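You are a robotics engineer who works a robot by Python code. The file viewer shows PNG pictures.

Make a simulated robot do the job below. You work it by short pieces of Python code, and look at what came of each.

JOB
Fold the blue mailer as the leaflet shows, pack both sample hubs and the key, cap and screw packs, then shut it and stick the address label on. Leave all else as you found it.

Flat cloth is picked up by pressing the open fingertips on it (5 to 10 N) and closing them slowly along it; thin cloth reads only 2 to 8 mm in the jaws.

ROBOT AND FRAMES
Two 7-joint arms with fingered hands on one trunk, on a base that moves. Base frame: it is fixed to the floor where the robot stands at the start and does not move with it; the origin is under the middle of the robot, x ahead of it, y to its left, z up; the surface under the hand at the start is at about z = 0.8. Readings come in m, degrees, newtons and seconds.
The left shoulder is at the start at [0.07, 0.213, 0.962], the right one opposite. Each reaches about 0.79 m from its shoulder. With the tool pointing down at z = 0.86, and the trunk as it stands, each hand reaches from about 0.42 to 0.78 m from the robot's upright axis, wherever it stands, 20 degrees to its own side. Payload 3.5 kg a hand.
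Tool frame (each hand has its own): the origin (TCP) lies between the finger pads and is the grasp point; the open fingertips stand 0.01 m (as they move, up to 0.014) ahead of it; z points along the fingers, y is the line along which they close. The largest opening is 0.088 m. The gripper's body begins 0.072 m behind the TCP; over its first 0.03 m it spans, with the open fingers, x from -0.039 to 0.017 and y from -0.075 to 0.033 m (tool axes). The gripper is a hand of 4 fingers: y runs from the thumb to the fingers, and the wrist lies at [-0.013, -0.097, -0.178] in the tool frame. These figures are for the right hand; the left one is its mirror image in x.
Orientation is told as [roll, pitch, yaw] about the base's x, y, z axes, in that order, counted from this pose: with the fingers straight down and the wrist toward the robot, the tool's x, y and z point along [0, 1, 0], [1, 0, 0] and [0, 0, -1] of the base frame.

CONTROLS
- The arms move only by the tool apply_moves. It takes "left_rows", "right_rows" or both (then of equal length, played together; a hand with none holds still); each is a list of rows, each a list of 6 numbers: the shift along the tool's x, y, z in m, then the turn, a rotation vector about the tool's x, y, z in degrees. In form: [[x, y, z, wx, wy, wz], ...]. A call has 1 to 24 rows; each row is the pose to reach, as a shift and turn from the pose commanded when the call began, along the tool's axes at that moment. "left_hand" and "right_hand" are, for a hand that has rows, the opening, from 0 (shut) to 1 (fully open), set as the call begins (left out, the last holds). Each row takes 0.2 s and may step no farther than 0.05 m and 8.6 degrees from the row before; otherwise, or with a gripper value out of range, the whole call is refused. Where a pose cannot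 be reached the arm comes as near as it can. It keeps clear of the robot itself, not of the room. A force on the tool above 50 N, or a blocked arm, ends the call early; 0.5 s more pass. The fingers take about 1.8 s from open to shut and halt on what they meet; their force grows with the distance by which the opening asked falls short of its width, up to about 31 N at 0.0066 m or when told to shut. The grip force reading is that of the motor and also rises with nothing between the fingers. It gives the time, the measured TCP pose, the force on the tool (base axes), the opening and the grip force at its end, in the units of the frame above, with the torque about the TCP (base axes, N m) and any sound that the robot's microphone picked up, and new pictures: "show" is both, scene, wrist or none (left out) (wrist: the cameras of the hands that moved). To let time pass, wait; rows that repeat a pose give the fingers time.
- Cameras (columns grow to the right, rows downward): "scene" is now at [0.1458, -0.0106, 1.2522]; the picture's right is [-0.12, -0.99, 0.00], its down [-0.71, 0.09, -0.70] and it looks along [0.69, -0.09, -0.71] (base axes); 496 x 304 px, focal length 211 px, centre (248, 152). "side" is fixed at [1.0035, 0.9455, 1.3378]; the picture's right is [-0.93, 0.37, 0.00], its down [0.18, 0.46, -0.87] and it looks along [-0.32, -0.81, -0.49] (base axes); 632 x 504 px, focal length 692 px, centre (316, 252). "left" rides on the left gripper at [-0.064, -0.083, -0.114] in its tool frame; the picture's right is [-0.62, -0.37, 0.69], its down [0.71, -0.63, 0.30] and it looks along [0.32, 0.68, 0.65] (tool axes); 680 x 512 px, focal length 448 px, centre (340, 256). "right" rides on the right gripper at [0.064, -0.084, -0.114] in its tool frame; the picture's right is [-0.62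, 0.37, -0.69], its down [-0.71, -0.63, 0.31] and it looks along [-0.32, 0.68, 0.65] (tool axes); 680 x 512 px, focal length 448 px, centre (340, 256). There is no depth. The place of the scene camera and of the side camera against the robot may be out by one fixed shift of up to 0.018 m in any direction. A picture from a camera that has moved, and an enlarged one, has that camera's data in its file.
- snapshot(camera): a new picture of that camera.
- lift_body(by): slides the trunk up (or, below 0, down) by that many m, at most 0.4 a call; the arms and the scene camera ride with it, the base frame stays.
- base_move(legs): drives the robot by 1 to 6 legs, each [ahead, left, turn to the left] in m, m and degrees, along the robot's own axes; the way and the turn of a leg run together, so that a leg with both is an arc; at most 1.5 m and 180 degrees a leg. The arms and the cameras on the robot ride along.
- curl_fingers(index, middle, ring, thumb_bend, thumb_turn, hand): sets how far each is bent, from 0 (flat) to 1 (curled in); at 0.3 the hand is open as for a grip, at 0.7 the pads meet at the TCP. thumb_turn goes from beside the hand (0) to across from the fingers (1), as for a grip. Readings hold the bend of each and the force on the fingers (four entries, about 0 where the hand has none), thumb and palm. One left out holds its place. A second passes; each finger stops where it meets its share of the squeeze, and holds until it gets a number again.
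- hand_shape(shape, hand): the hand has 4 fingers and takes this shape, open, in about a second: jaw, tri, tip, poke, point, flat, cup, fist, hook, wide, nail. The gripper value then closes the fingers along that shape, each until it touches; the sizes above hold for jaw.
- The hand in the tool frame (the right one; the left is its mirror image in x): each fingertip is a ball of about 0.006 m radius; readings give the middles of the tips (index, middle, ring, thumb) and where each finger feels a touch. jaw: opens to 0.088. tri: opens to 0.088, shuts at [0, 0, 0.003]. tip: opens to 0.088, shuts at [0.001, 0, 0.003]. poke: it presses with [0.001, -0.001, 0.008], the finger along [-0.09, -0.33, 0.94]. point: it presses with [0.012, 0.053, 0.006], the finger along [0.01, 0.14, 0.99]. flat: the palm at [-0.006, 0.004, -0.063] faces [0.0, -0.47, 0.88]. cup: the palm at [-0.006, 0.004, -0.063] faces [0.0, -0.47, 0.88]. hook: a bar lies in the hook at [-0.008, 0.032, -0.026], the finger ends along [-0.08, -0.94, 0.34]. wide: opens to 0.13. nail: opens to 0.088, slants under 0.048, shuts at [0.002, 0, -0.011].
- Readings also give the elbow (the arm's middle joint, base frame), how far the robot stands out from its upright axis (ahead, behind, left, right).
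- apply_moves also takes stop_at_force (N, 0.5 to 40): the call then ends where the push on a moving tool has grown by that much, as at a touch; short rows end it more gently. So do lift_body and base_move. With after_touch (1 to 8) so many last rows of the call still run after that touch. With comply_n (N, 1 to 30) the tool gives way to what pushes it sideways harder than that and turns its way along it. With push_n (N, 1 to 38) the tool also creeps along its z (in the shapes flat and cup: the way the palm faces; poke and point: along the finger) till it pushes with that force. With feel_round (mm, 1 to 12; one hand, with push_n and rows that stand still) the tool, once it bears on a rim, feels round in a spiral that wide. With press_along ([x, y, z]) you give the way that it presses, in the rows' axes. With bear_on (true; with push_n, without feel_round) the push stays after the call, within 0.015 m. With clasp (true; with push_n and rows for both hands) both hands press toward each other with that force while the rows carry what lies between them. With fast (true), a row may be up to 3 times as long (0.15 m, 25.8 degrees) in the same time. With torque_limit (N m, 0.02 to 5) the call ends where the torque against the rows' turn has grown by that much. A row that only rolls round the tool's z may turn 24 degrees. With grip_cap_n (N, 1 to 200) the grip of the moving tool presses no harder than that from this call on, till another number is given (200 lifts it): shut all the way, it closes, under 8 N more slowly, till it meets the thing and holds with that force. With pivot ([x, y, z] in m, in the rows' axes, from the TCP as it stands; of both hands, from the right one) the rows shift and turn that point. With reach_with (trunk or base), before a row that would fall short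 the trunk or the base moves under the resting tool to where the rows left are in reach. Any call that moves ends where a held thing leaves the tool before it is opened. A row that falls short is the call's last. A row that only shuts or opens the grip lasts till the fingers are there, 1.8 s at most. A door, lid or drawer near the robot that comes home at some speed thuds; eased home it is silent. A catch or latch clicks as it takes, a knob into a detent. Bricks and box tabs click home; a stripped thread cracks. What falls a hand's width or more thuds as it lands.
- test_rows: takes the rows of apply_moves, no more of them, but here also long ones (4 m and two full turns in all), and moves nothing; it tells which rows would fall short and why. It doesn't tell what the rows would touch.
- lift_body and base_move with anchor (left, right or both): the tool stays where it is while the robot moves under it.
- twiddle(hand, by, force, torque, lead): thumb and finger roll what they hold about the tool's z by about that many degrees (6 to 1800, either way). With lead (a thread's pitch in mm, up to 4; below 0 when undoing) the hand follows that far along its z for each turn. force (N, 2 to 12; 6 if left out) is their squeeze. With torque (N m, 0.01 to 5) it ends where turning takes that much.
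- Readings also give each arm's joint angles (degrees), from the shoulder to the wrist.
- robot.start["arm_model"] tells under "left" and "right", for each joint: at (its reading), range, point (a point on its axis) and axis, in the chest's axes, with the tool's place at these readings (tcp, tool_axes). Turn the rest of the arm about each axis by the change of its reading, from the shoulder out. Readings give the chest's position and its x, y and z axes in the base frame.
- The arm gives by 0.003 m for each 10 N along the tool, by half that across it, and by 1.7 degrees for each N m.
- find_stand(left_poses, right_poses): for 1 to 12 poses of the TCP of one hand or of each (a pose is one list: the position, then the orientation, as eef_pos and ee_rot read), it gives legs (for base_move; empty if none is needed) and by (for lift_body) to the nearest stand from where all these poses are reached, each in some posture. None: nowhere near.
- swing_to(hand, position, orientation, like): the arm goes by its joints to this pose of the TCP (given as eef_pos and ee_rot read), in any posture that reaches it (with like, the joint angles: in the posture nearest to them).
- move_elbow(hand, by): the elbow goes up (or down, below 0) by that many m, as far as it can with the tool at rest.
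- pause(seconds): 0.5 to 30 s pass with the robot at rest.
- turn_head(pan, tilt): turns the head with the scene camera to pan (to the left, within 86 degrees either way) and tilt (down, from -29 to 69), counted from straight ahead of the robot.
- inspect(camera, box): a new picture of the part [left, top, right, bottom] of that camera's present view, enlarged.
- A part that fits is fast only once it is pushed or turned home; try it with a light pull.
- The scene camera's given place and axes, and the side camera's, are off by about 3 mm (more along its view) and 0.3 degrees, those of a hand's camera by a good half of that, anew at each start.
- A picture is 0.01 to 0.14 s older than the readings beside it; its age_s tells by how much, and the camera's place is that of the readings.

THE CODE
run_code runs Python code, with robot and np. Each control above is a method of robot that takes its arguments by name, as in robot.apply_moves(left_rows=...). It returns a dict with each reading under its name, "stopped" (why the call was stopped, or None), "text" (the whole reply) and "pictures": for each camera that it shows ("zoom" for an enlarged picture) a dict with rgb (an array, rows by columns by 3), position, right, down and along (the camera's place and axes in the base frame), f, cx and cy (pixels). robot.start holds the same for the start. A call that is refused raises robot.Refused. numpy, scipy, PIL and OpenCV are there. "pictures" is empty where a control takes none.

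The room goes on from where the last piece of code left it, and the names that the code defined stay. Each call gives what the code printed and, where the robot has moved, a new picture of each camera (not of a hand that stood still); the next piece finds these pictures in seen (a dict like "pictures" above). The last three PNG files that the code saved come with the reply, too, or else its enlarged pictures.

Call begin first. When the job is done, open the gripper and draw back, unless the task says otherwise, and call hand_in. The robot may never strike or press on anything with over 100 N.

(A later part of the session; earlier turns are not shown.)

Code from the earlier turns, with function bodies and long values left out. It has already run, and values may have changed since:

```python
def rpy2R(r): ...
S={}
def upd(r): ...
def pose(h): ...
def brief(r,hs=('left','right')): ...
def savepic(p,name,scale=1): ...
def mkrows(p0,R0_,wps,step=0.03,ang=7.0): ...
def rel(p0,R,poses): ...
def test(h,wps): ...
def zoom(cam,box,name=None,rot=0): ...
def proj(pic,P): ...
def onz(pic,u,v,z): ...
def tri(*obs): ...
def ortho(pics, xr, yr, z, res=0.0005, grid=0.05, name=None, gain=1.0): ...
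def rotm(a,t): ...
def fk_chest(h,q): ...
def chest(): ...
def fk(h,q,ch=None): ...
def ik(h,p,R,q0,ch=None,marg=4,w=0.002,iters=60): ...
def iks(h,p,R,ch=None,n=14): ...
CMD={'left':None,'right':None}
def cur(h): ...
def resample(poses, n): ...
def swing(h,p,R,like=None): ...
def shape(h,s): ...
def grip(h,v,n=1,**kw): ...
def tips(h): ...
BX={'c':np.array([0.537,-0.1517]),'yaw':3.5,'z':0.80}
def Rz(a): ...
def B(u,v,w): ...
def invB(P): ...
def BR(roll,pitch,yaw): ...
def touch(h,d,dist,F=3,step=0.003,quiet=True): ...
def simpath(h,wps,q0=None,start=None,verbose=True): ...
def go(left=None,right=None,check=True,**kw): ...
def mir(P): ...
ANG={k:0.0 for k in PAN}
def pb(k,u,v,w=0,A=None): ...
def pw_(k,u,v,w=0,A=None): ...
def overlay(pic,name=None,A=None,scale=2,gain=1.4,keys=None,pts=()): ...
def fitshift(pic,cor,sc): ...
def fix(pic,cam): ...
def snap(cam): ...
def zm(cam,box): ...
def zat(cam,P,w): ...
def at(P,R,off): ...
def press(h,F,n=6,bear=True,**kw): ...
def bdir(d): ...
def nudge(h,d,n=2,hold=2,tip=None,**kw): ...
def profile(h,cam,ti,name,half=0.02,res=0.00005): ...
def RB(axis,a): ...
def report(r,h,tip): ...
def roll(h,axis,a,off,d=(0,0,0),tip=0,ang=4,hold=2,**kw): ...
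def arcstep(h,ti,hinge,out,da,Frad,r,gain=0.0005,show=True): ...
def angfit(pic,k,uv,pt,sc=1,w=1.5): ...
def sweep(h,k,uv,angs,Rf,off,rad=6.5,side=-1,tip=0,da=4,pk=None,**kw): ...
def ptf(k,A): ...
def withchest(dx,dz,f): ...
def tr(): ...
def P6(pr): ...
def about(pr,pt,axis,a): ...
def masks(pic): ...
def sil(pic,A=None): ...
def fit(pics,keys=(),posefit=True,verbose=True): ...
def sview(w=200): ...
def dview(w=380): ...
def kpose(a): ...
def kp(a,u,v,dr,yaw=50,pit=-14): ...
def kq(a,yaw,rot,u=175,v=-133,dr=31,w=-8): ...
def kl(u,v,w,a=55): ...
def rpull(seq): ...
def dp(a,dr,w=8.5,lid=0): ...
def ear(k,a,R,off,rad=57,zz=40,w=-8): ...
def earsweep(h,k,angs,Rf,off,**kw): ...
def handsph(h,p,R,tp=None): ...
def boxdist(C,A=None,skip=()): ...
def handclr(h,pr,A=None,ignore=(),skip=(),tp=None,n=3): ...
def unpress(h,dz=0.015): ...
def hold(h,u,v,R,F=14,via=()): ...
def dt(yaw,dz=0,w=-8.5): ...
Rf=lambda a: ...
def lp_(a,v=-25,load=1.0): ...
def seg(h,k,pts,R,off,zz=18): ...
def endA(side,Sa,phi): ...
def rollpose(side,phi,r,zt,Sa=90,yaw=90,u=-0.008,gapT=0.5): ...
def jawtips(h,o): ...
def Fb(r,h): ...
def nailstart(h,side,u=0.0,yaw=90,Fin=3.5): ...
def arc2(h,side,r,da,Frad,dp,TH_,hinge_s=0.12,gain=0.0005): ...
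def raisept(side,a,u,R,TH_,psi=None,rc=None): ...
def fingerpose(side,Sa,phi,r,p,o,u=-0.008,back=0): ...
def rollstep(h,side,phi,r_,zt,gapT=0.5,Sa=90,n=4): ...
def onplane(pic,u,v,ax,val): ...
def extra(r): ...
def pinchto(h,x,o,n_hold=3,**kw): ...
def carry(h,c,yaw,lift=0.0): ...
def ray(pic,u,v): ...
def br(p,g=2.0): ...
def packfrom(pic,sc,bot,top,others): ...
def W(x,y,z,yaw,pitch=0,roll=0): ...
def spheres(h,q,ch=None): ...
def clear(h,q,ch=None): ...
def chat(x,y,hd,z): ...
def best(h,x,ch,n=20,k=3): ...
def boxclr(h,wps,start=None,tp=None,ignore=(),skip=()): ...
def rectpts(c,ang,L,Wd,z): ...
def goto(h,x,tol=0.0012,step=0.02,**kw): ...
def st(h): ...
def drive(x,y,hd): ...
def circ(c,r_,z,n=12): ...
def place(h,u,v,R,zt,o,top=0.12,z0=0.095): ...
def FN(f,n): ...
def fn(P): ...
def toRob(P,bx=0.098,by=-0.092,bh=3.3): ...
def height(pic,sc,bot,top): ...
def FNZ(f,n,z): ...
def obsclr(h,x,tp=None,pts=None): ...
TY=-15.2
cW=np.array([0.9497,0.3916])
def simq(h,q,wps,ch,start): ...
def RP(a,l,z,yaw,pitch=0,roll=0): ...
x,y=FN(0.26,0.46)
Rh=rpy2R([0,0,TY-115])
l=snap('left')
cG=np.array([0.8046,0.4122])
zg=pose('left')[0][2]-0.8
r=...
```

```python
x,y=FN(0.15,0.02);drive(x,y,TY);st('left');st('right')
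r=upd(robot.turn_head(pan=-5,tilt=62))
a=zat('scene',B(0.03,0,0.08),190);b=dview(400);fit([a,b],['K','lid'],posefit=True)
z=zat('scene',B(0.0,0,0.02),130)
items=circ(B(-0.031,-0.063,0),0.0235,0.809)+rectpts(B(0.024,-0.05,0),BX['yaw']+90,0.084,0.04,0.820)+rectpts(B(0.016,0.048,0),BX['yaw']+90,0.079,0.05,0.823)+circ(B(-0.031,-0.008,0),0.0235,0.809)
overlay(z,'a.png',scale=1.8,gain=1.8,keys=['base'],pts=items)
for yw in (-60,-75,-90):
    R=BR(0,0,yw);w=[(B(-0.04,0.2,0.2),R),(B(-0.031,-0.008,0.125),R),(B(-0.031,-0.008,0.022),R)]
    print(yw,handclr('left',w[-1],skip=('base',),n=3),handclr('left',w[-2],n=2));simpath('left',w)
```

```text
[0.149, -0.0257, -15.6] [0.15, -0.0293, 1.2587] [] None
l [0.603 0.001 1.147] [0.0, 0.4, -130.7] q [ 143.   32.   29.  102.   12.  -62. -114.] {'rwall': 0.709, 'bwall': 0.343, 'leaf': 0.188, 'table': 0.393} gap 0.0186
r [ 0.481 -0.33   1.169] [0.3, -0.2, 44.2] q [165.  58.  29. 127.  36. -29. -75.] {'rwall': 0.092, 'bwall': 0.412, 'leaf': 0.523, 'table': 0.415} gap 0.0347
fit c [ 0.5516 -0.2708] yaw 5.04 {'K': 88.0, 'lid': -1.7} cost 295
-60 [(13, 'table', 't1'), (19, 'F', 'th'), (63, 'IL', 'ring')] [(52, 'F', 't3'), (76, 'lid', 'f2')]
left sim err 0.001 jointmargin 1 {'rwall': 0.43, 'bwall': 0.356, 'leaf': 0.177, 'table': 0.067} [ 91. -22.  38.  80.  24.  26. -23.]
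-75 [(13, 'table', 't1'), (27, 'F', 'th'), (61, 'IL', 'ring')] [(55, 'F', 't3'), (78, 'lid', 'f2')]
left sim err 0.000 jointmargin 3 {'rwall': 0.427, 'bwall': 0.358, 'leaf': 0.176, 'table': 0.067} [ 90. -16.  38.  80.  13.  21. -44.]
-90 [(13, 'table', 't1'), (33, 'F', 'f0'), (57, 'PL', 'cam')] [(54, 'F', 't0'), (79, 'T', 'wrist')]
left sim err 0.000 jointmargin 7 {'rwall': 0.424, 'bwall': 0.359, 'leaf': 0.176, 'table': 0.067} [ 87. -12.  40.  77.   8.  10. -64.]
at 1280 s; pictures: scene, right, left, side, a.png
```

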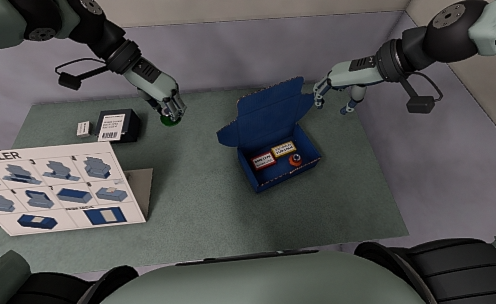

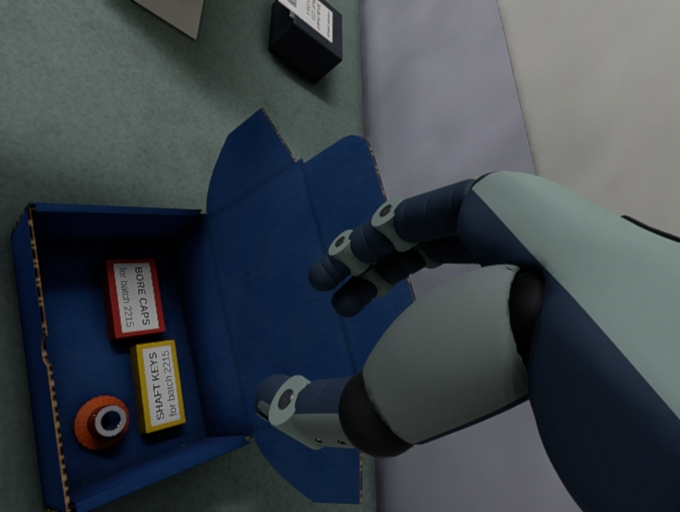

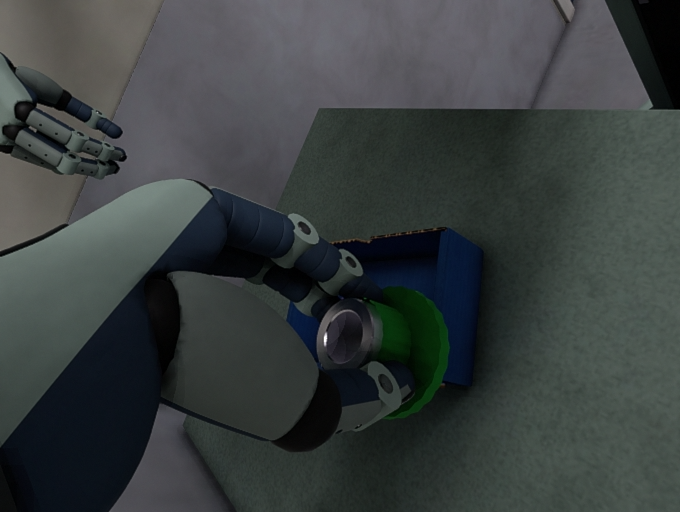

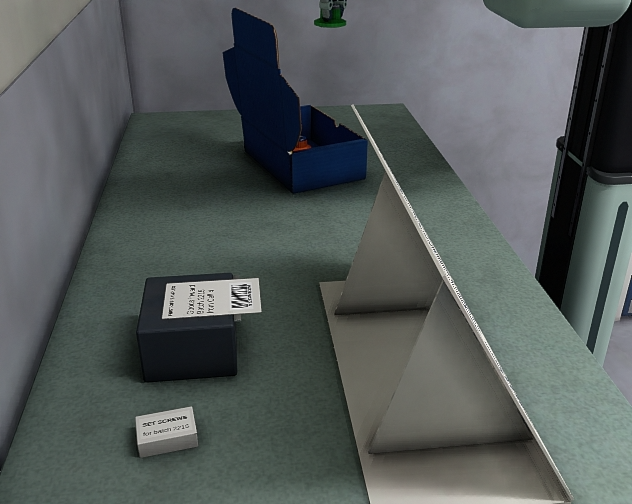

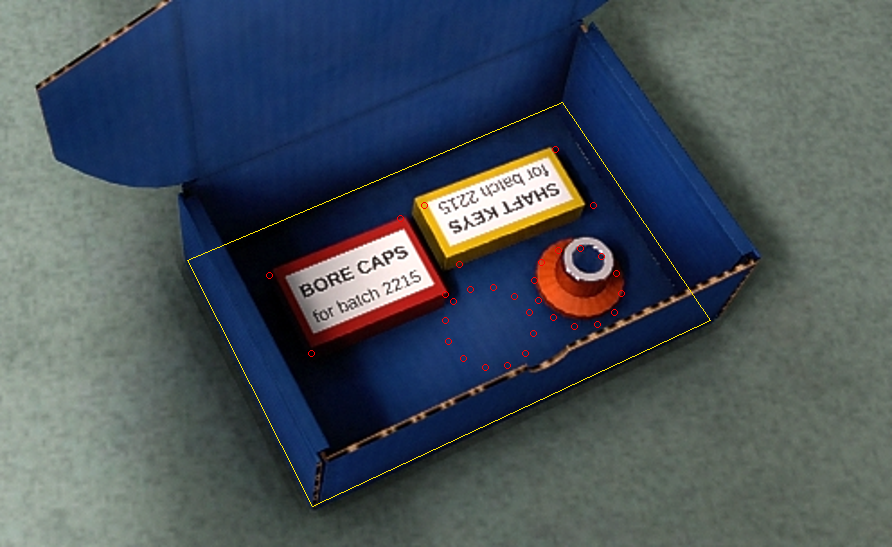

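```python
R=BR(0,0,-88)
r=go(left=[(B(-0.03,0.22,0.22),BR(0,0,-105)),(B(-0.032,0.10,0.14),R),(B(-0.032,-0.013,0.125),R)],quiet=True,meas=True,step=0.025);st('left')
place('left',-0.032,-0.0125,R,zg+0.003,0.42)
print(handclr('left',(B(-0.035,0.056,0.016),BR(0,0,-90)),tp=jawtips('left',0.78),skip=('base',),n=4))
xl=RP(0.43,0.15,1.145,-60)
r=go(left=[(B(-0.04,0.12,0.15),R),(B(-0.04,0.22,0.25),R),xl],quiet=True,meas=True,step=0.03);st('left')
savepic(br(zat('scene',B(0.0,0,0.02),130),1.8),'a.png',1.5)
```

```text
l [ 0.505 -0.282  0.924] [0.0, 0.1, -82.9] q [104.  -8.  49.  94.  16.  11. -56.] {'rwall': 0.417, 'bwall': 0.4, 'leaf': 0.256, 'table': 0.17} gap 0.018
touch [-0.031  -0.0131  0.0223] stopped in row 5 (left hand): the force on the tool changed by as much as was asked; the commanded pose now lies on the row's line, as far along as the tool got
l tip [-36.1 -38.5  18.3 -32.3  13.3  19.1] F [-0.1  0.1  0. ] [0.0, 0.1, 0.1, 0.1, 0.0, 0.1] 
l tip [-38.9 -37.8 117.1 -35.1  14.  117.9] F [-0.4  0.5  0.2] [0.1, 0.0, 0.0, 0.0, 0.0, 0.1] 
[(-8, 'IL', 'th'), (-1, 'FeL', 'th'), (1, 'SL', 'th'), (6, 'table', 't1')]
l [0.621 0.002 1.142] [-0.5, -0.3, -75.9] q [152.  43.  30. 120.  20. -23. -70.] {'rwall': 0.724, 'bwall': 0.363, 'leaf': 0.182, 'table': 0.389} gap 0.0358
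at 1297 s; pictures: scene, left, side, a.png
```

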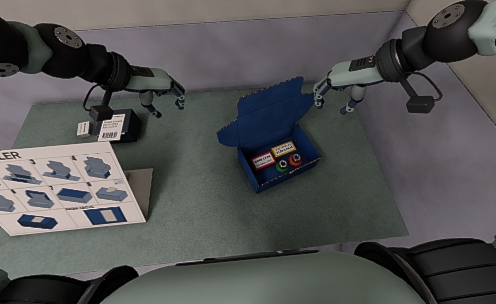

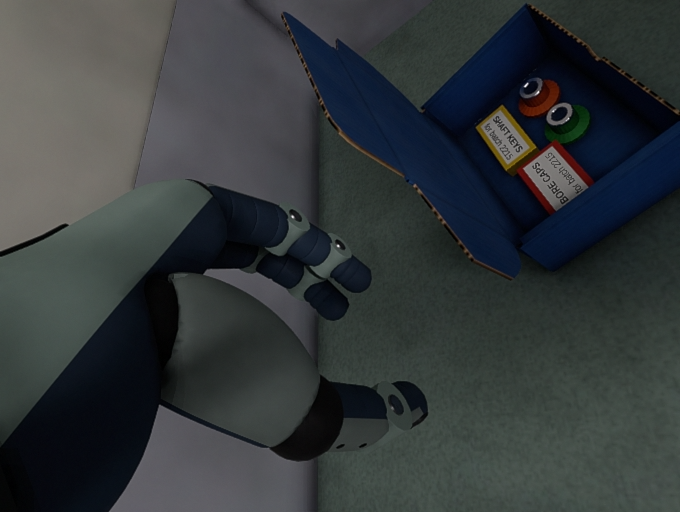

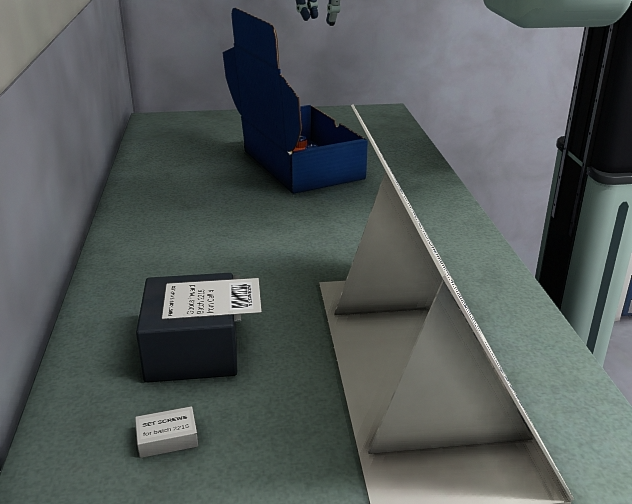

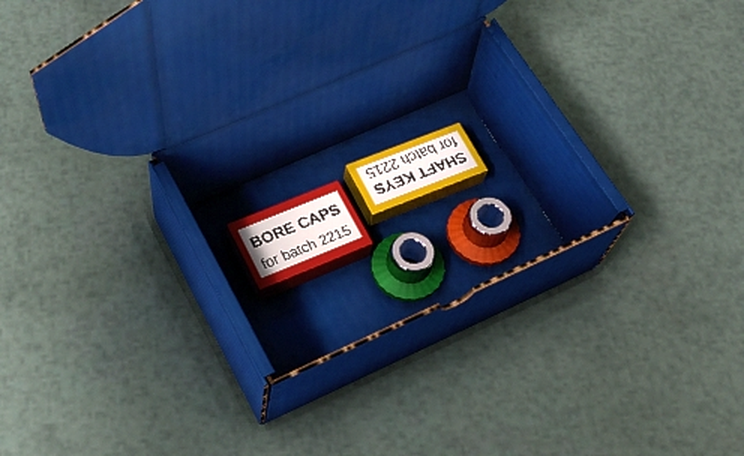

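```python
shape('left','jaw')
x,y=FN(0.26,0.46);drive(x,y,TY);st('left');st('right')
w=[W(*(cW-[0.03,0]),1.14,-40),W(*cW,1.08,-5.4),W(*cW,0.97,-5.4),W(*cW,0.87,-5.4)]
simpath('left',w+[W(*cW,0.813,-5.4)])
for x in w:
    r=go(left=[x],quiet=True,meas=True,step=0.02);st('left')
    if r['stopped'] or clear('left',S['left_joint angles'])['leaf']<0.04: break
r=goto('left',w[-1]);print(obsclr('left',W(*cW,0.813,-5.4)))
overlay(snap('left'),'a.png',scale=1.2,gain=1.5,keys=[],pts=rectpts(cW,-5.4,0.0595,0.0417,0.819))
```

```text
[0.3646, 0.3565, -15.3] [0.3683, 0.3597, 1.2584] [] None
l [0.836 0.39  1.142] [-0.4, -0.3, -75.5] q [152.  43.  30. 120.  20. -23. -70.] {'rwall': 1.156, 'bwall': 0.256, 'leaf': 0.142, 'table': 0.389} gap 0.0801
r [0.7   0.063 1.17 ] [0.1, 0.2, 44.7] q [166.  58.  29. 127.  36. -29. -76.] {'rwall': 0.526, 'bwall': 0.302, 'leaf': 0.159, 'table': 0.406} gap 0.0347
left sim err 0.000 jointmargin 19 {'rwall': 1.112, 'bwall': 0.154, 'leaf': 0.064, 'table': 0.058} [94. 11. 26. 84. 26. 28. -1.]
l [0.919 0.385 1.141] [0.0, -0.2, -39.9] q [146.  33.  32. 111.  27.  -8. -40.] {'rwall': 1.156, 'bwall': 0.177, 'leaf': 0.198, 'table': 0.388} gap 0.0801
l [0.95  0.392 1.08 ] [0.1, -0.1, -5.6] q [136.  21.  34. 107.  43.   7.  -2.] {'rwall': 1.115, 'bwall': 0.155, 'leaf': 0.182, 'table': 0.326} gap 0.0801
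l [0.95  0.389 0.97 ] [0.1, 0.0, -5.2] q [120.  18.  30. 104.  36.  20.  -1.] {'rwall': 1.112, 'bwall': 0.155, 'leaf': 0.126, 'table': 0.215} gap 0.0805
l [0.947 0.392 0.868] [0.1, 0.0, -5.1] q [104.  14.  27.  94.  28.  27.  -3.] {'rwall': 1.115, 'bwall': 0.156, 'leaf': 0.082, 'table': 0.116} gap 0.0805
{'leaf': (117, 'wrist'), 'disp': (45, 'cam')}
at 1311 s; pictures: scene, right, left, side, a.png
```

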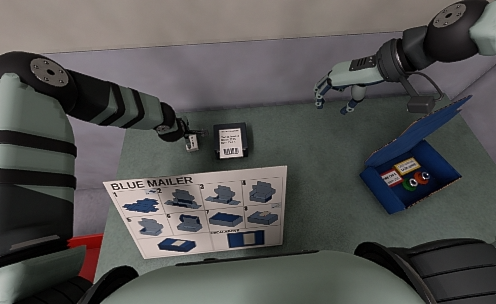

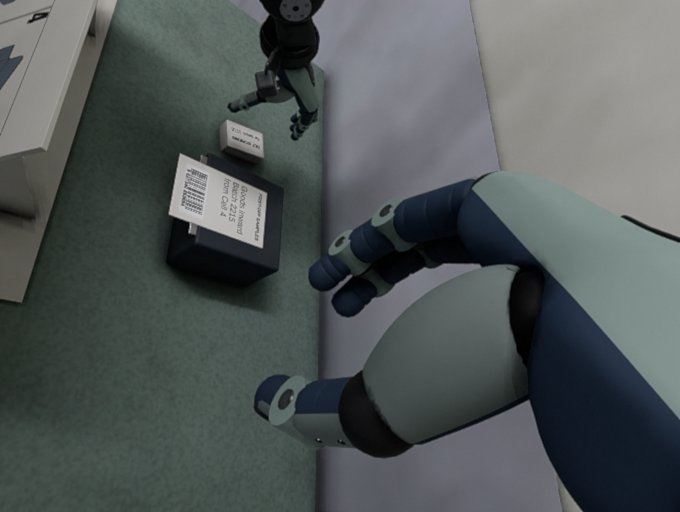

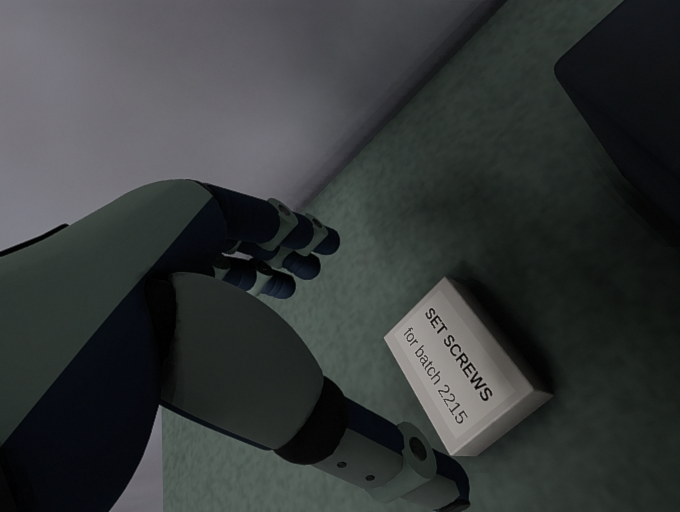

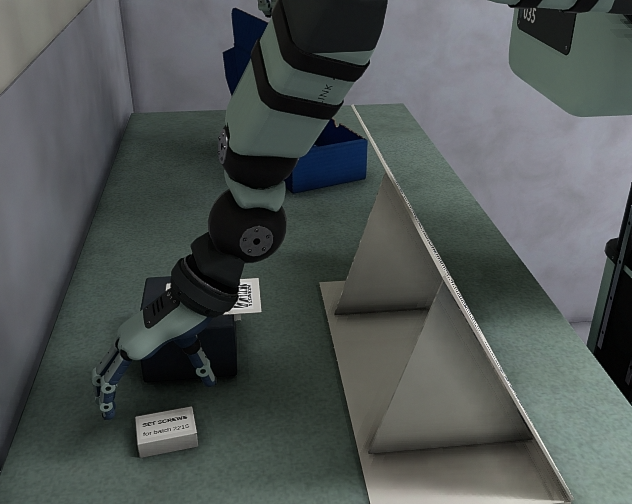

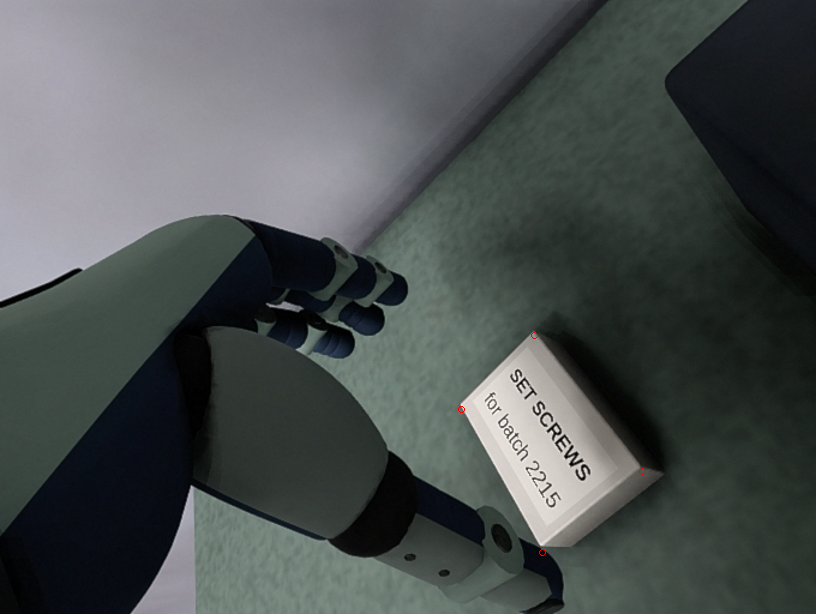

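```python
R=rpy2R([0,0,-5.4]);g=np.r_[cW,0]-R@np.array([0.005,0,0])
r=goto('left',(g+[0,0,0.842],R))
r=go(left=[(g+[0,0,0.8128],R)],quiet=True,step=0.008,hold=1,stop_at_force=4);print(r['stopped'])
r=grip('left',0.0,n=6,grip_cap_n=12);print(S['left_finger_gap'],pose('left')[0],S['left_finger forces']);zg=pose('left')[0][2]-0.8
r=go(left=[(g+[0,0,0.86],R)],quiet=True,step=0.01,hold=2,meas=True);st('left');print(S['left_finger forces'])
savepic(br(snap('left'),1.5),'a.png')
if S['left_finger forces'][4]>5:
    for x in (W(*cW,0.97,-5.4),W(*cW,1.08,-10),W(*(cW-[0.03,0]),1.145,-40),RP(0.44,0.16,1.15,-70)):
        r=go(left=[x],quiet=True,meas=True,step=0.02,ang=5);st('left')
        if r['stopped'] or clear('left',S['left_joint angles'])['leaf']<0.04: break
```

```text
None
0.055 [0.9495 0.3862 0.8123] [6.6, 3.7, 2.1, 0.0, 12.3, 0.1]
l [0.949 0.388 0.86 ] [0.3, -0.2, -5.2] q [103.  14.  27.  93.  28.  27.  -3.] {'rwall': 1.112, 'bwall': 0.153, 'leaf': 0.081, 'table': 0.107} gap 0.055
[6.7, 3.7, 2.1, 0.1, 12.4, 0.0]
l [0.95  0.392 0.97 ] [-0.2, -0.1, -5.8] q [121.  19.  30. 105.  36.  20.  -2.] {'rwall': 1.117, 'bwall': 0.155, 'leaf': 0.126, 'table': 0.218} gap 0.0542
l [0.95  0.39  1.081] [0.0, 0.3, -10.1] q [137.  21.  32. 108.  39.   5.  -7.] {'rwall': 1.12, 'bwall': 0.153, 'leaf': 0.183, 'table': 0.328} gap 0.0542
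l [0.92  0.394 1.144] [-0.1, -0.1, -39.9] q [148.  34.  30. 111.  27.  -9. -40.] {'rwall': 1.163, 'bwall': 0.179, 'leaf': 0.199, 'table': 0.391} gap 0.0542
l [0.833 0.399 1.15 ] [0.2, 0.1, -85.3] q [154.  43.  28. 117.  18. -32. -78.] {'rwall': 1.159, 'bwall': 0.264, 'leaf': 0.142, 'table': 0.397} gap 0.0542
at 1330 s; pictures: scene, left, side, a.png
```

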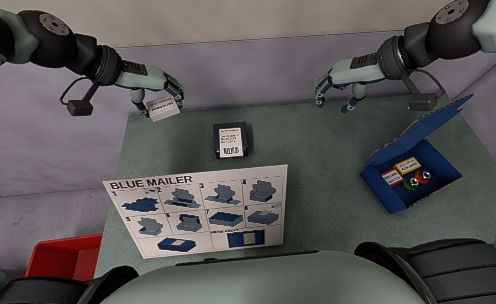

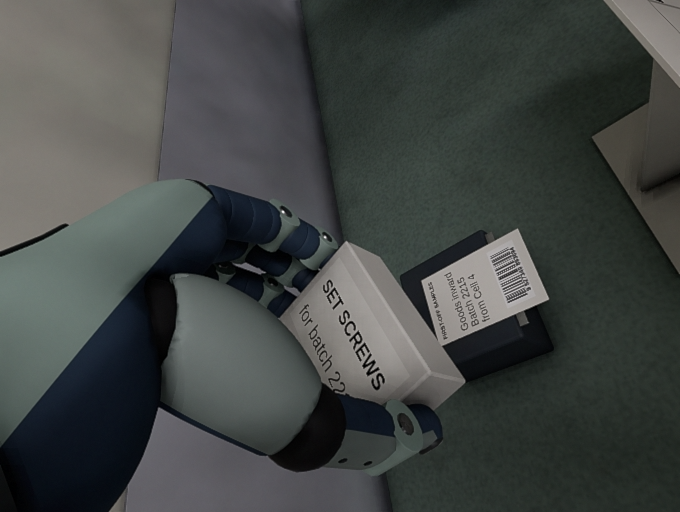

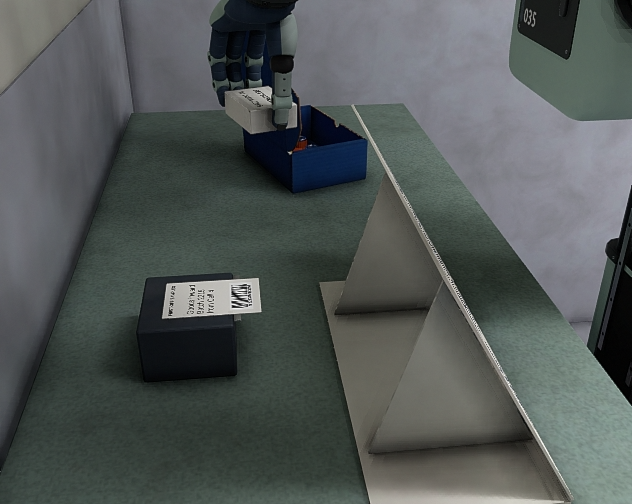

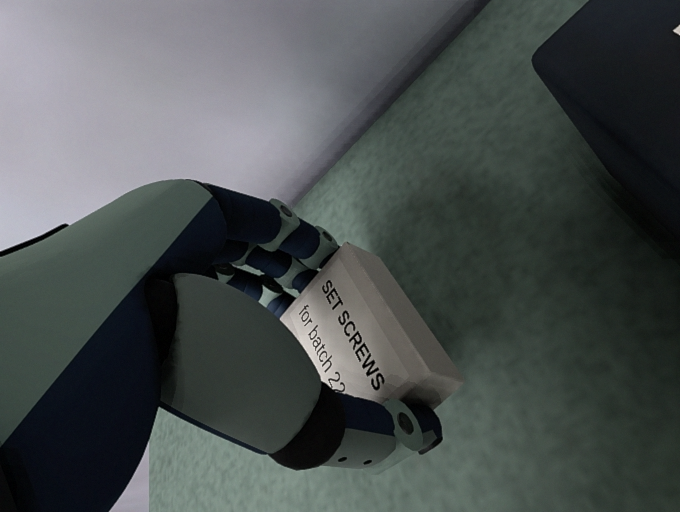

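```python
x,y=FN(0.15,0.02);drive(x,y,TY);st('left');st('right')
a=zat('scene',B(0.03,0,0.08),190);b=dview(400);fit([a,b],['K','lid'],posefit=True)
R=BR(0,0,-90)
w=[(B(-0.01,0.24,0.22),BR(0,0,-90)),(B(0.0,0.12,0.14),R),(B(0.012,0.043,0.125),R)]
print(boxclr('left',w),handclr('left',(B(0.012,0.043,0.036),R),tp=jawtips('left',0.8),n=3))
r=go(left=w,quiet=True,meas=True,step=0.025);st('left')
place('left',0.012,0.043,R,zg+0.023,0.79)
r=go(left=[(B(-0.01,0.12,0.15),R),(B(-0.04,0.22,0.22),R)],quiet=True,meas=True,step=0.03);st('left')
savepic(br(zat('scene',B(0.0,0,0.02),130),1.8),'a.png',1.5)
```

```text
[0.1455, -0.0254, -15.4] [0.1511, -0.0261, 1.2535] [] None
l [0.615 0.014 1.151] [0.2, 0.2, -85.3] q [154.  43.  28. 117.  18. -32. -78.] {'rwall': 0.731, 'bwall': 0.372, 'leaf': 0.178, 'table': 0.397} gap 0.0542
r [ 0.482 -0.322  1.17 ] [0.2, 0.1, 44.7] q [166.  58.  29. 126.  36. -30. -75.] {'rwall': 0.097, 'bwall': 0.411, 'leaf': 0.518, 'table': 0.416} gap 0.0347
fit c [ 0.552  -0.2703] yaw 5.07 {'K': 88.7, 'lid': -2.5} cost 356
(37, 'T', 'ring') [(4, 'IL', 'th'), (12, 'KeL', 'th'), (14, 'SL', 'th')]
l [ 0.548 -0.224  0.924] [0.0, -0.1, -84.7] q [107.   1.  43.  99.   8.   6. -64.] {'rwall': 0.486, 'bwall': 0.375, 'leaf': 0.218, 'table': 0.17} gap 0.0538
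touch [0.0125 0.0428 0.0355] stopped in row 6 (left hand): the force on the tool changed by as much as was asked; the commanded pose now lies on the row's line, as far along as the tool got
l tip [ 9.1  1.3 32.  11.3 84.3 33.3] F [0.1 0.  0.1] [0.0, 0.0, 0.0, 0.0, 0.1, 0.0] 
l tip [  8.9   1.5 115.5  11.2  84.5 116.8] F [ 0.1 -0.6  0.2] [0.0, 0.1, 0.0, 0.1, 0.0, 0.0] 
l [ 0.501 -0.053  1.021] [-0.2, 0.0, -84.7] q [134.  31.  32. 138.   8.   8. -71.] {'rwall': 0.64, 'bwall': 0.463, 'leaf': 0.188, 'table': 0.267} gap 0.0699
at 1347 s; pictures: scene, right, left, side, a.png
```

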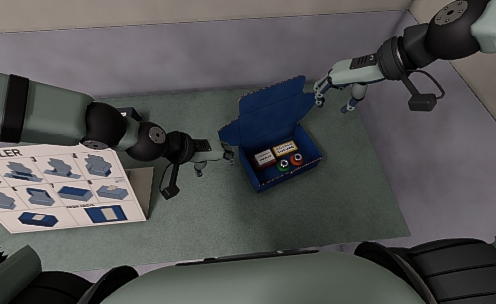

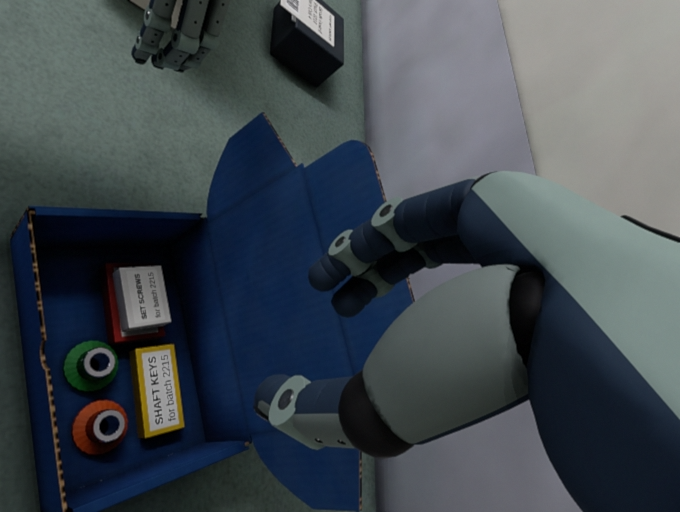

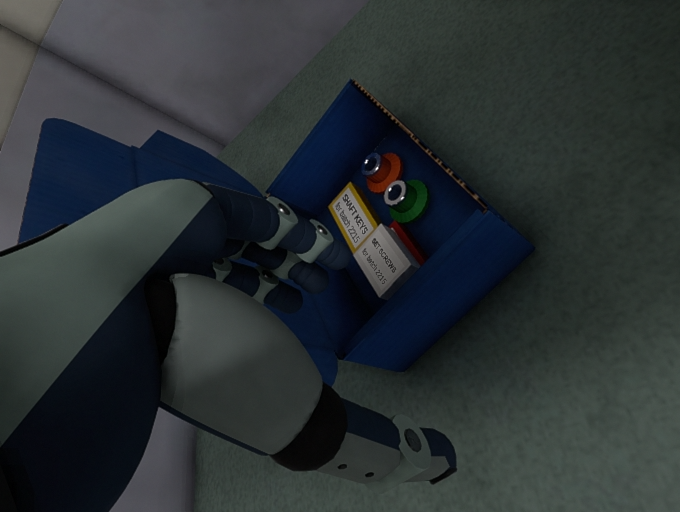

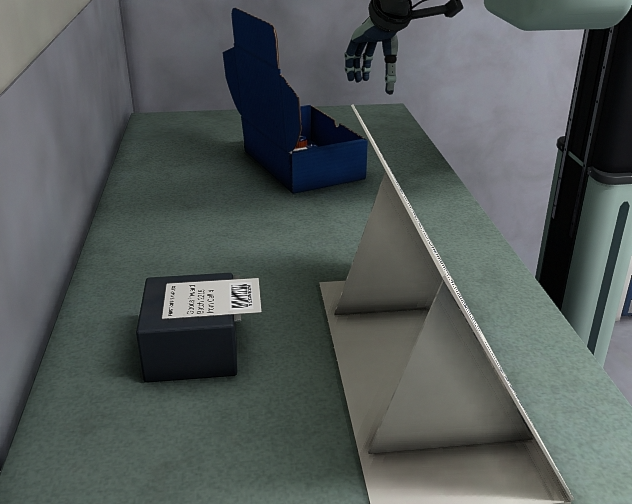

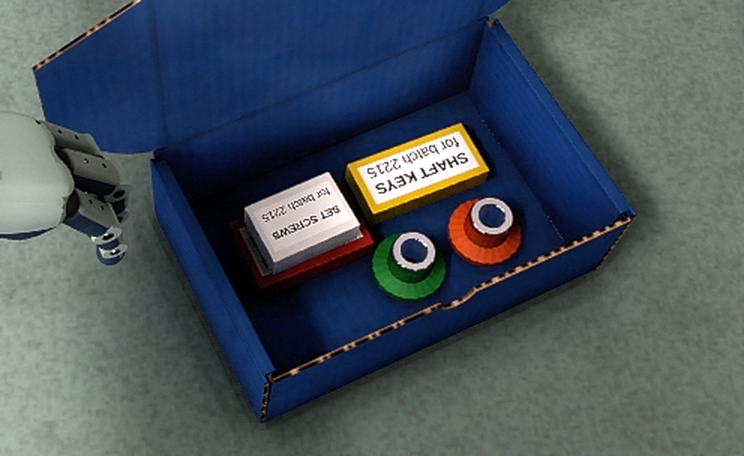

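```python
ANG.update(K=87.4,lid=-0.6,F=88,T=0,DL=0,DR=0)
TPR=[[0.012,0.0531,-0.0004],[-0.0081,-0.0057,-0.0478],[-0.0208,-0.0077,-0.0517],[0.016,0.027,-0.022]];PT=np.array(TPR[0])
TPL=[[-0.0112,0.0534,-0.0001],[0.0076,-0.0054,-0.0482],[0.0204,-0.0079,-0.0534],[-0.0156,0.0257,-0.0217]];PTL=np.array(TPL[0])
def dust(side,d,x,y,R,off,th=None,w=-8):
    sg=-1 if side=='R' else 1;A={'D'+side:d}
    if th is not None: A['lid']=th
    return at(pw_('D'+side,153.4+x,sg*(110.5+y),w,A),R,off)
for side,h,tp,off,sg in (('R','right',TPR,PT,1),('L','left',TPL,PTL,-1)):
    for yw,pt in ((50,-20),(70,-25),(85,-25)):
        R=BR(0,pt,sg*yw);print(side,yw,pt,[(d,handclr(h,dust(side,d,62,52,R,off),{'D'+side:max(d,0)},tp=tp,ignore=('t0',),n=1)[0]) for d in (-8,0,30,60,92)])
for f_,n_,hd,z in ((0.15,0.02,-15,1.18),(0.2,-0.05,-15,1.18),(0.15,-0.06,-10,1.18)):
    ch=chat(*FN(f_,n_),hd,z);print('base',f_,n_,hd,z)
    for nm,h,x in (('R70 start','right',dust('R',-10,62,52,BR(0,-25,70),PT)),('R70 end','right',dust('R',92,62,52,BR(0,-25,70),PT)),('L hold','left',(B(-0.045,0.055,0.012),BR(0,0,-90))),
                   ('L70 start','left',dust('L',-10,62,52,BR(0,-25,-70),PTL)),('L70 end','left',dust('L',92,62,52,BR(0,-25,-70),PTL)),('R hold','right',(B(-0.04,-0.117,0.04),BR(0,0,90)))):
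        o=best(h,x,ch,n=12,k=1);print('  ',nm,[(round(m),round(float(cl['rwall']),2),round(float(cl['leaf']),2),np.round(q).astype(int).tolist()) for s_,m,cl,q in o])
```

```text
R 50 -20 [(-8, (-4, 'DR', 'f0')), (0, (-6, 'DR', 'f0')), (30, (-2, 'DR', 'f0')), (60, (4, 'DR', 'f0')), (92, (9, 'DR', 'f0'))]
R 70 -25 [(-8, (3, 'DR', 'f0')), (0, (-4, 'DR', 'f0')), (30, (2, 'DR', 'f0')), (60, (8, 'DR', 'f0')), (92, (11, 'DR', 'f0'))]
R 85 -25 [(-8, (6, 'DR', 'f0')), (0, (-1, 'DR', 'f0')), (30, (5, 'DR', 'f0')), (60, (10, 'DR', 'f0')), (92, (12, 'DR', 'f0'))]
L 50 -20 [(-8, (-4, 'DL', 'f0')), (0, (-6, 'DL', 'f0')), (30, (-2, 'DL', 'f0')), (60, (3, 'DL', 'f0')), (92, (8, 'DL', 'f0'))]
L 70 -25 [(-8, (2, 'DL', 'f0')), (0, (-5, 'DL', 'f0')), (30, (2, 'DL', 'f0')), (60, (7, 'DL', 'f0')), (92, (11, 'DL', 'f0'))]
L 85 -25 [(-8, (5, 'DL', 'f0')), (0, (-2, 'DL', 'f0')), (30, (4, 'DL', 'f0')), (60, (9, 'DL', 'f0')), (92, (12, 'DL', 'f0'))]
base 0.15 0.02 -15 1.18
   R70 start []
   R70 end [(34, 0.11, 0.59, [89, 47, 46, 49, -29, -81, -95])]
   L hold [(25, 0.48, 0.12, [95, 2, 51, 102, 18, 19, -67])]
   L70 start [(21, 0.69, 0.03, [100, 55, 47, 123, -8, 19, -95])]
   L70 end [(12, 0.63, 0.08, [118, 2, 0, 132, -64, 42, -82])]
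   R hold [(45, 0.19, 0.54, [110, 23, -7, 80, -39, -50, -111])]
base 0.2 -0.05 -15 1.18
   R70 start [(38, 0.1, 0.62, [89, 40, 54, 49, 0, -77, -114])]
   R70 end [(55, 0.06, 0.61, [107, 50, 31, 82, -17, -60, -107])]
   L hold [(24, 0.48, 0.11, [95, 15, 48, 120, 14, 29, -74])]
   L70 start [(13, 0.69, 0.04, [109, 74, 35, 131, -6, 10, -105])]
   L70 end []
   R hold [(26, 0.08, 0.54, [102, 48, 49, 99, 37, -35, -146])]
base 0.15 -0.06 -10 1.18
   R70 start [(19, 0.11, 0.63, [79, 33, 61, 21, -10, -90, -105])]
   R70 end [(19, 0.07, 0.61, [99, 42, 16, 59, -65, -57, -70])]
   L hold [(37, 0.48, 0.12, [91, 15, 56, 107, 20, 17, -81])]
   L70 start [(27, 0.69, 0.05, [67, 66, 93, 117, 16, 4, -105])]
   L70 end [(15, 0.63, 0.1, [119, 9, -7, 129, -66, 27, -86])]
   R hold [(38, 0.18, 0.54, [113, 15, -13, 89, -46, -38, -103])]
at 1347 s; pictures: none, as the robot has not moved
```

```python
def travel(h,wps,step=0.025,minbox=8,ignore=(),skip=(),show=True,**kw):
    CMD[h]=None
    c=boxclr(h,wps,ignore=ignore,skip=skip)
    if c[0]<minbox: print('box clearance',c);raise RuntimeError('box')
    for x in wps:
        r=go(**{h:[x]},quiet=True,meas=True,step=step,**kw)
        cl=clear(h,S[h+'_joint angles'])
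        if r['stopped'] or min(cl['rwall'],cl['leaf'])<0.025: st(h);raise RuntimeError('stop/near')
    if show: st(h)
    return r
Rd=BR(0,-22,68)
w=[(B(-0.04,-0.14,0.33),BR(0,-5,50)),at(B(-0.01,-0.15,0.22),Rd,PT)]
simpath('right',w);print(boxclr('right',w))
r=travel('right',w)
shape('right','point')
r=upd(robot.lift_body(by=-0.07,anchor='both'));CMD['left']=CMD['right']=None;st('right');st('left')
```

```text
right sim err 0.000 jointmargin 7 {'rwall': 0.08, 'bwall': 0.288, 'leaf': 0.532, 'table': 0.242} [ 100.   53.   40.   60.   -2.  -78. -118.]
(81, 'DR', 't1')
r [ 0.557 -0.471  1.   ] [-1.0, -22.2, 73.4] q [ 102.   55.   41.   63.    1.  -75. -119.] {'rwall': 0.08, 'bwall': 0.293, 'leaf': 0.616, 'table': 0.243} gap 0.0347
r [ 0.558 -0.473  1.   ] [-0.9, -22.1, 73.4] q [ 116.   56.   33.   68.   -3.  -77. -110.] {'rwall': 0.076, 'bwall': 0.293, 'leaf': 0.596, 'table': 0.242} gap 0.0001
l [ 0.502 -0.052  1.022] [-0.1, 0.1, -84.7] q [148.  34.  36. 139.  14.  -4. -62.] {'rwall': 0.64, 'bwall': 0.463, 'leaf': 0.189, 'table': 0.267} gap 0.0699
at 1355 s; pictures: scene, right, side
```

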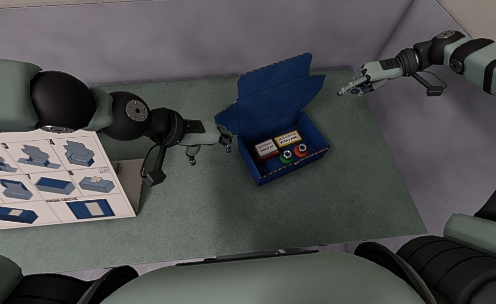

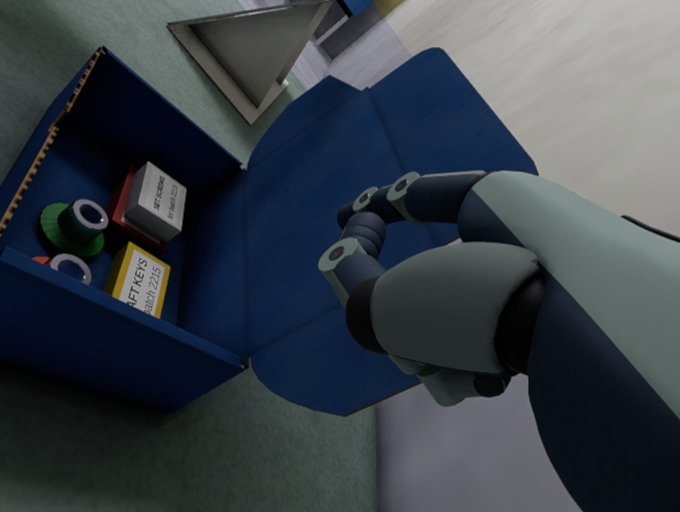

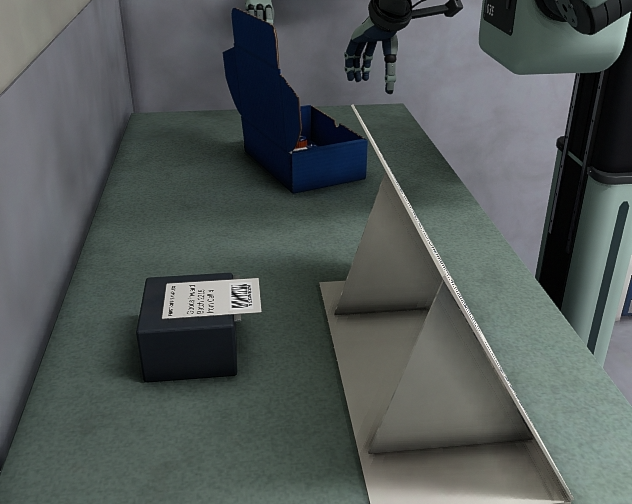

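```python
grip('left',0.25,n=1)
Rm90=BR(0,0,-90)
r=travel('left',[(B(-0.045,0.13,0.15),Rm90),(B(-0.046,0.056,0.12),Rm90)])
def drive2(f_,n_,hd=TY,anchor=None):
    x,y=FN(f_,n_);bx,by,bh=S['robot x, y, heading'];d=Rz(-bh)@np.array([x-bx,y-by,0]);legs=[[float(d[0]),float(d[1]),0.0]]
    if abs(hd-bh)>0.8: legs.append([0.0,0.0,float(hd-bh)])
    r=upd(robot.base_move(legs=legs,**({'anchor':anchor} if anchor else {})));CMD['left']=CMD['right']=None;print(S['robot x, y, heading'],S['chest position'],extra(r),r['stopped']);return r
drive2(0.21,-0.03,anchor='both');st('left');st('right')
PT=np.array(S['right_fingertips'][0]);print(S['right_fingertips'])
a=zat('scene',B(0.03,0,0.08),220);b=dview(400);fit([a,b],['K','lid'],posefit=True)
print(handclr('left',(B(-0.046,0.056,0.012),Rm90),skip=('base',),n=3),np.round(invB(pose('left')[0]+(np.array(S['left_fingertips'])@pose('left')[1].T))*1000))
w=[at(B(0.02,-0.205,0.17),Rd,PT),at(B(0.105,-0.205,0.145),Rd,PT),dust('R',-18,62,52,Rd,PT)]
print(boxclr('right',w));simpath('right',w+[dust('R',d,62,52,Rd,PT) for d in (0,30,60,92)])
```

```text
l [ 0.497 -0.22   0.92 ] [0.3, 0.0, -85.2] q [121.  -0.  46. 113.  10.   9. -52.] {'rwall': 0.475, 'bwall': 0.423, 'leaf': 0.236, 'table': 0.167} gap 0.0227
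[0.1967, -0.0822, -15.2] [0.2022, -0.0845, 1.1841] [] None
l [ 0.497 -0.22   0.921] [0.4, 0.0, -85.3] q [124.   5.  46. 130.  11.  21. -51.] {'rwall': 0.476, 'bwall': 0.407, 'leaf': 0.239, 'table': 0.167} gap 0.0227
r [ 0.557 -0.471  1.   ] [-1.0, -22.1, 73.3] q [ 136.   62.   17.   94.    2.  -63. -114.] {'rwall': 0.039, 'bwall': 0.293, 'leaf': 0.604, 'table': 0.243} gap 0.0001
[[0.0122, 0.0511, -0.0002], [-0.0081, -0.0061, -0.0478], [-0.0212, -0.0081, -0.0532], [0.0148, 0.0259, -0.0221]]
fit c [ 0.5516 -0.2708] yaw 5.26 {'K': 87.8, 'lid': -1.5} cost 3232
[(2, 'table', 't0'), (9, 'IL', 'th'), (17, 'F', 'th')] [[-54.  38. 116.]
 [-40.  38. 118.]
 [-26.  38. 121.]
 [-51.  73. 119.]]
(6, 'DR', 't3')
right sim err 0.000 jointmargin 29 {'rwall': 0.034, 'bwall': 0.161, 'leaf': 0.604, 'table': 0.162} [ 111.   54.   31.   86.   -6.  -57. -114.]
at 1362 s; pictures: scene, left, side, 1425_zoom.png, 1427_zoom.png
```

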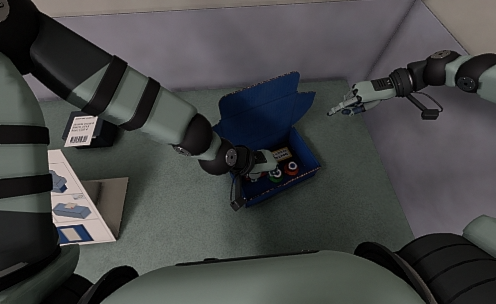

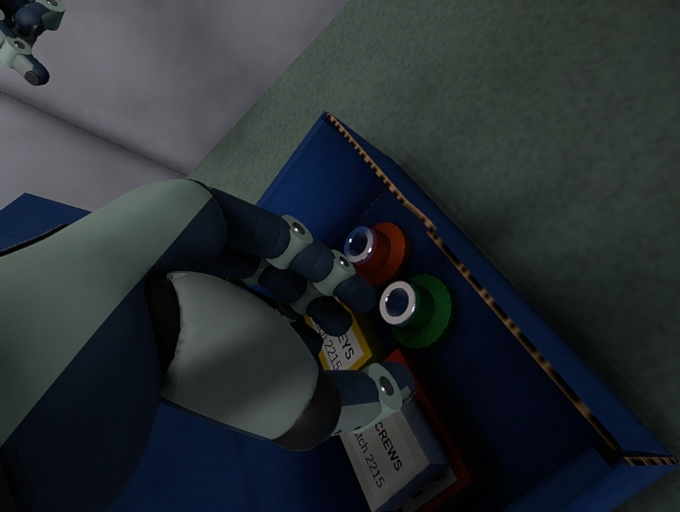

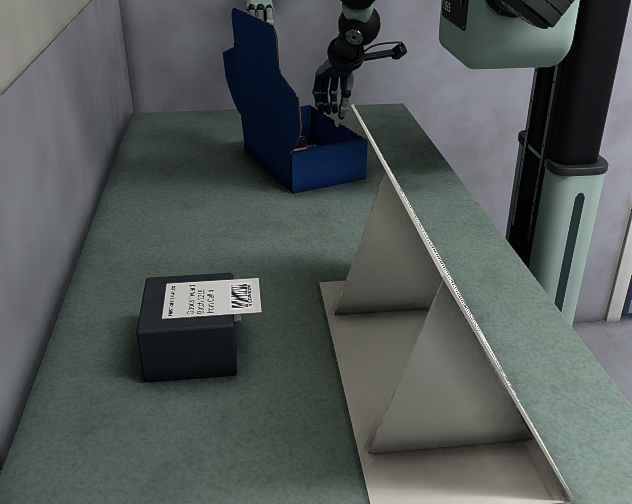

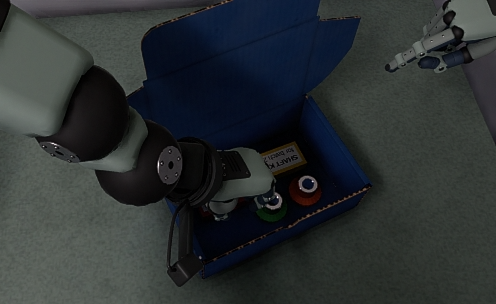

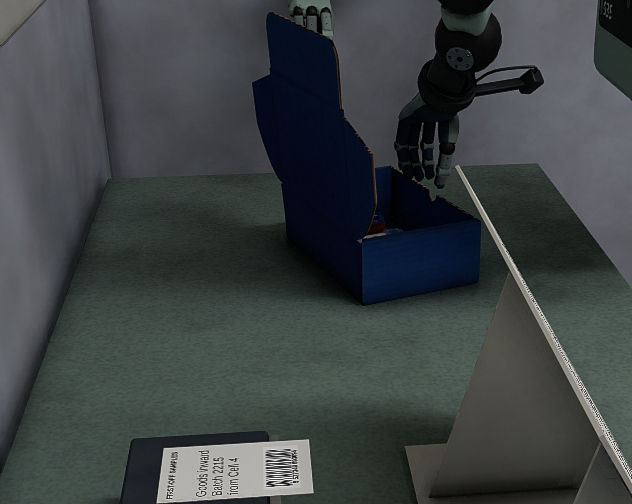

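```python
r=upd(robot.move_elbow(hand='right',by=0.03));CMD['right']=None;st('right')
BX['yaw']=5.06;BX['c']=np.array([0.5518,-0.2706]);Rd=BR(0,-22,68)
r=goto('left',(B(-0.044,0.052,0.09),Rm90))
hold('left',-0.044,0.052,Rm90,F=10)
w=[at(B(0.02,-0.205,0.17),Rd,PT),at(B(0.108,-0.205,0.145),Rd,PT),dust('R',-20,62,52,Rd,PT)]
r=travel('right',w,step=0.02,minbox=3)
```

```text
r [ 0.557 -0.471  1.   ] [-1.0, -22.1, 73.3] q [136.  51.  -1.  92. -34. -61. -94.] {'rwall': 0.049, 'bwall': 0.293, 'leaf': 0.604, 'table': 0.243} gap 0.0001
t 1369.2 stopped: None
  left [0.5016, -0.2263, 0.8121] [-0.3, -0.6, -85.0] F [0.4, 1.6, 12.7] gap 0.0212 ff [5.7, 2.0, 0.1, 0.0, 5.7, 0.0] q [103.7, 0.6, 35.9, 118.1, 0.8, 28.5, -65.9]
   left joints allow a turn about the tool's z of: [100.0, -70.0] | stops so far: 1
right sim err 0.000 jointmargin 40 {'rwall': 0.021, 'bwall': 0.241, 'leaf': 0.605, 'table': 0.193} [107.  53.  24.  65. -35. -75. -92.]
Traceback (most recent call last):
  File "code182", line 6, in <module>
    r=travel('right',w,step=0.02,minbox=3)
  File "code180", line 6, in travel
    r=go(**{h:[x]},quiet=True,meas=True,step=step,**kw)
  File "code18", line 35, in go
    simpath(h,w);raise RuntimeError('clearance/reach '+h)
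                 ^^^^^^^^^^^^^^^^^^^^^^^^^^^^^^^^^^^^^^^^
RuntimeError: clearance/reach right
at 1369 s; pictures: scene, left, side
```

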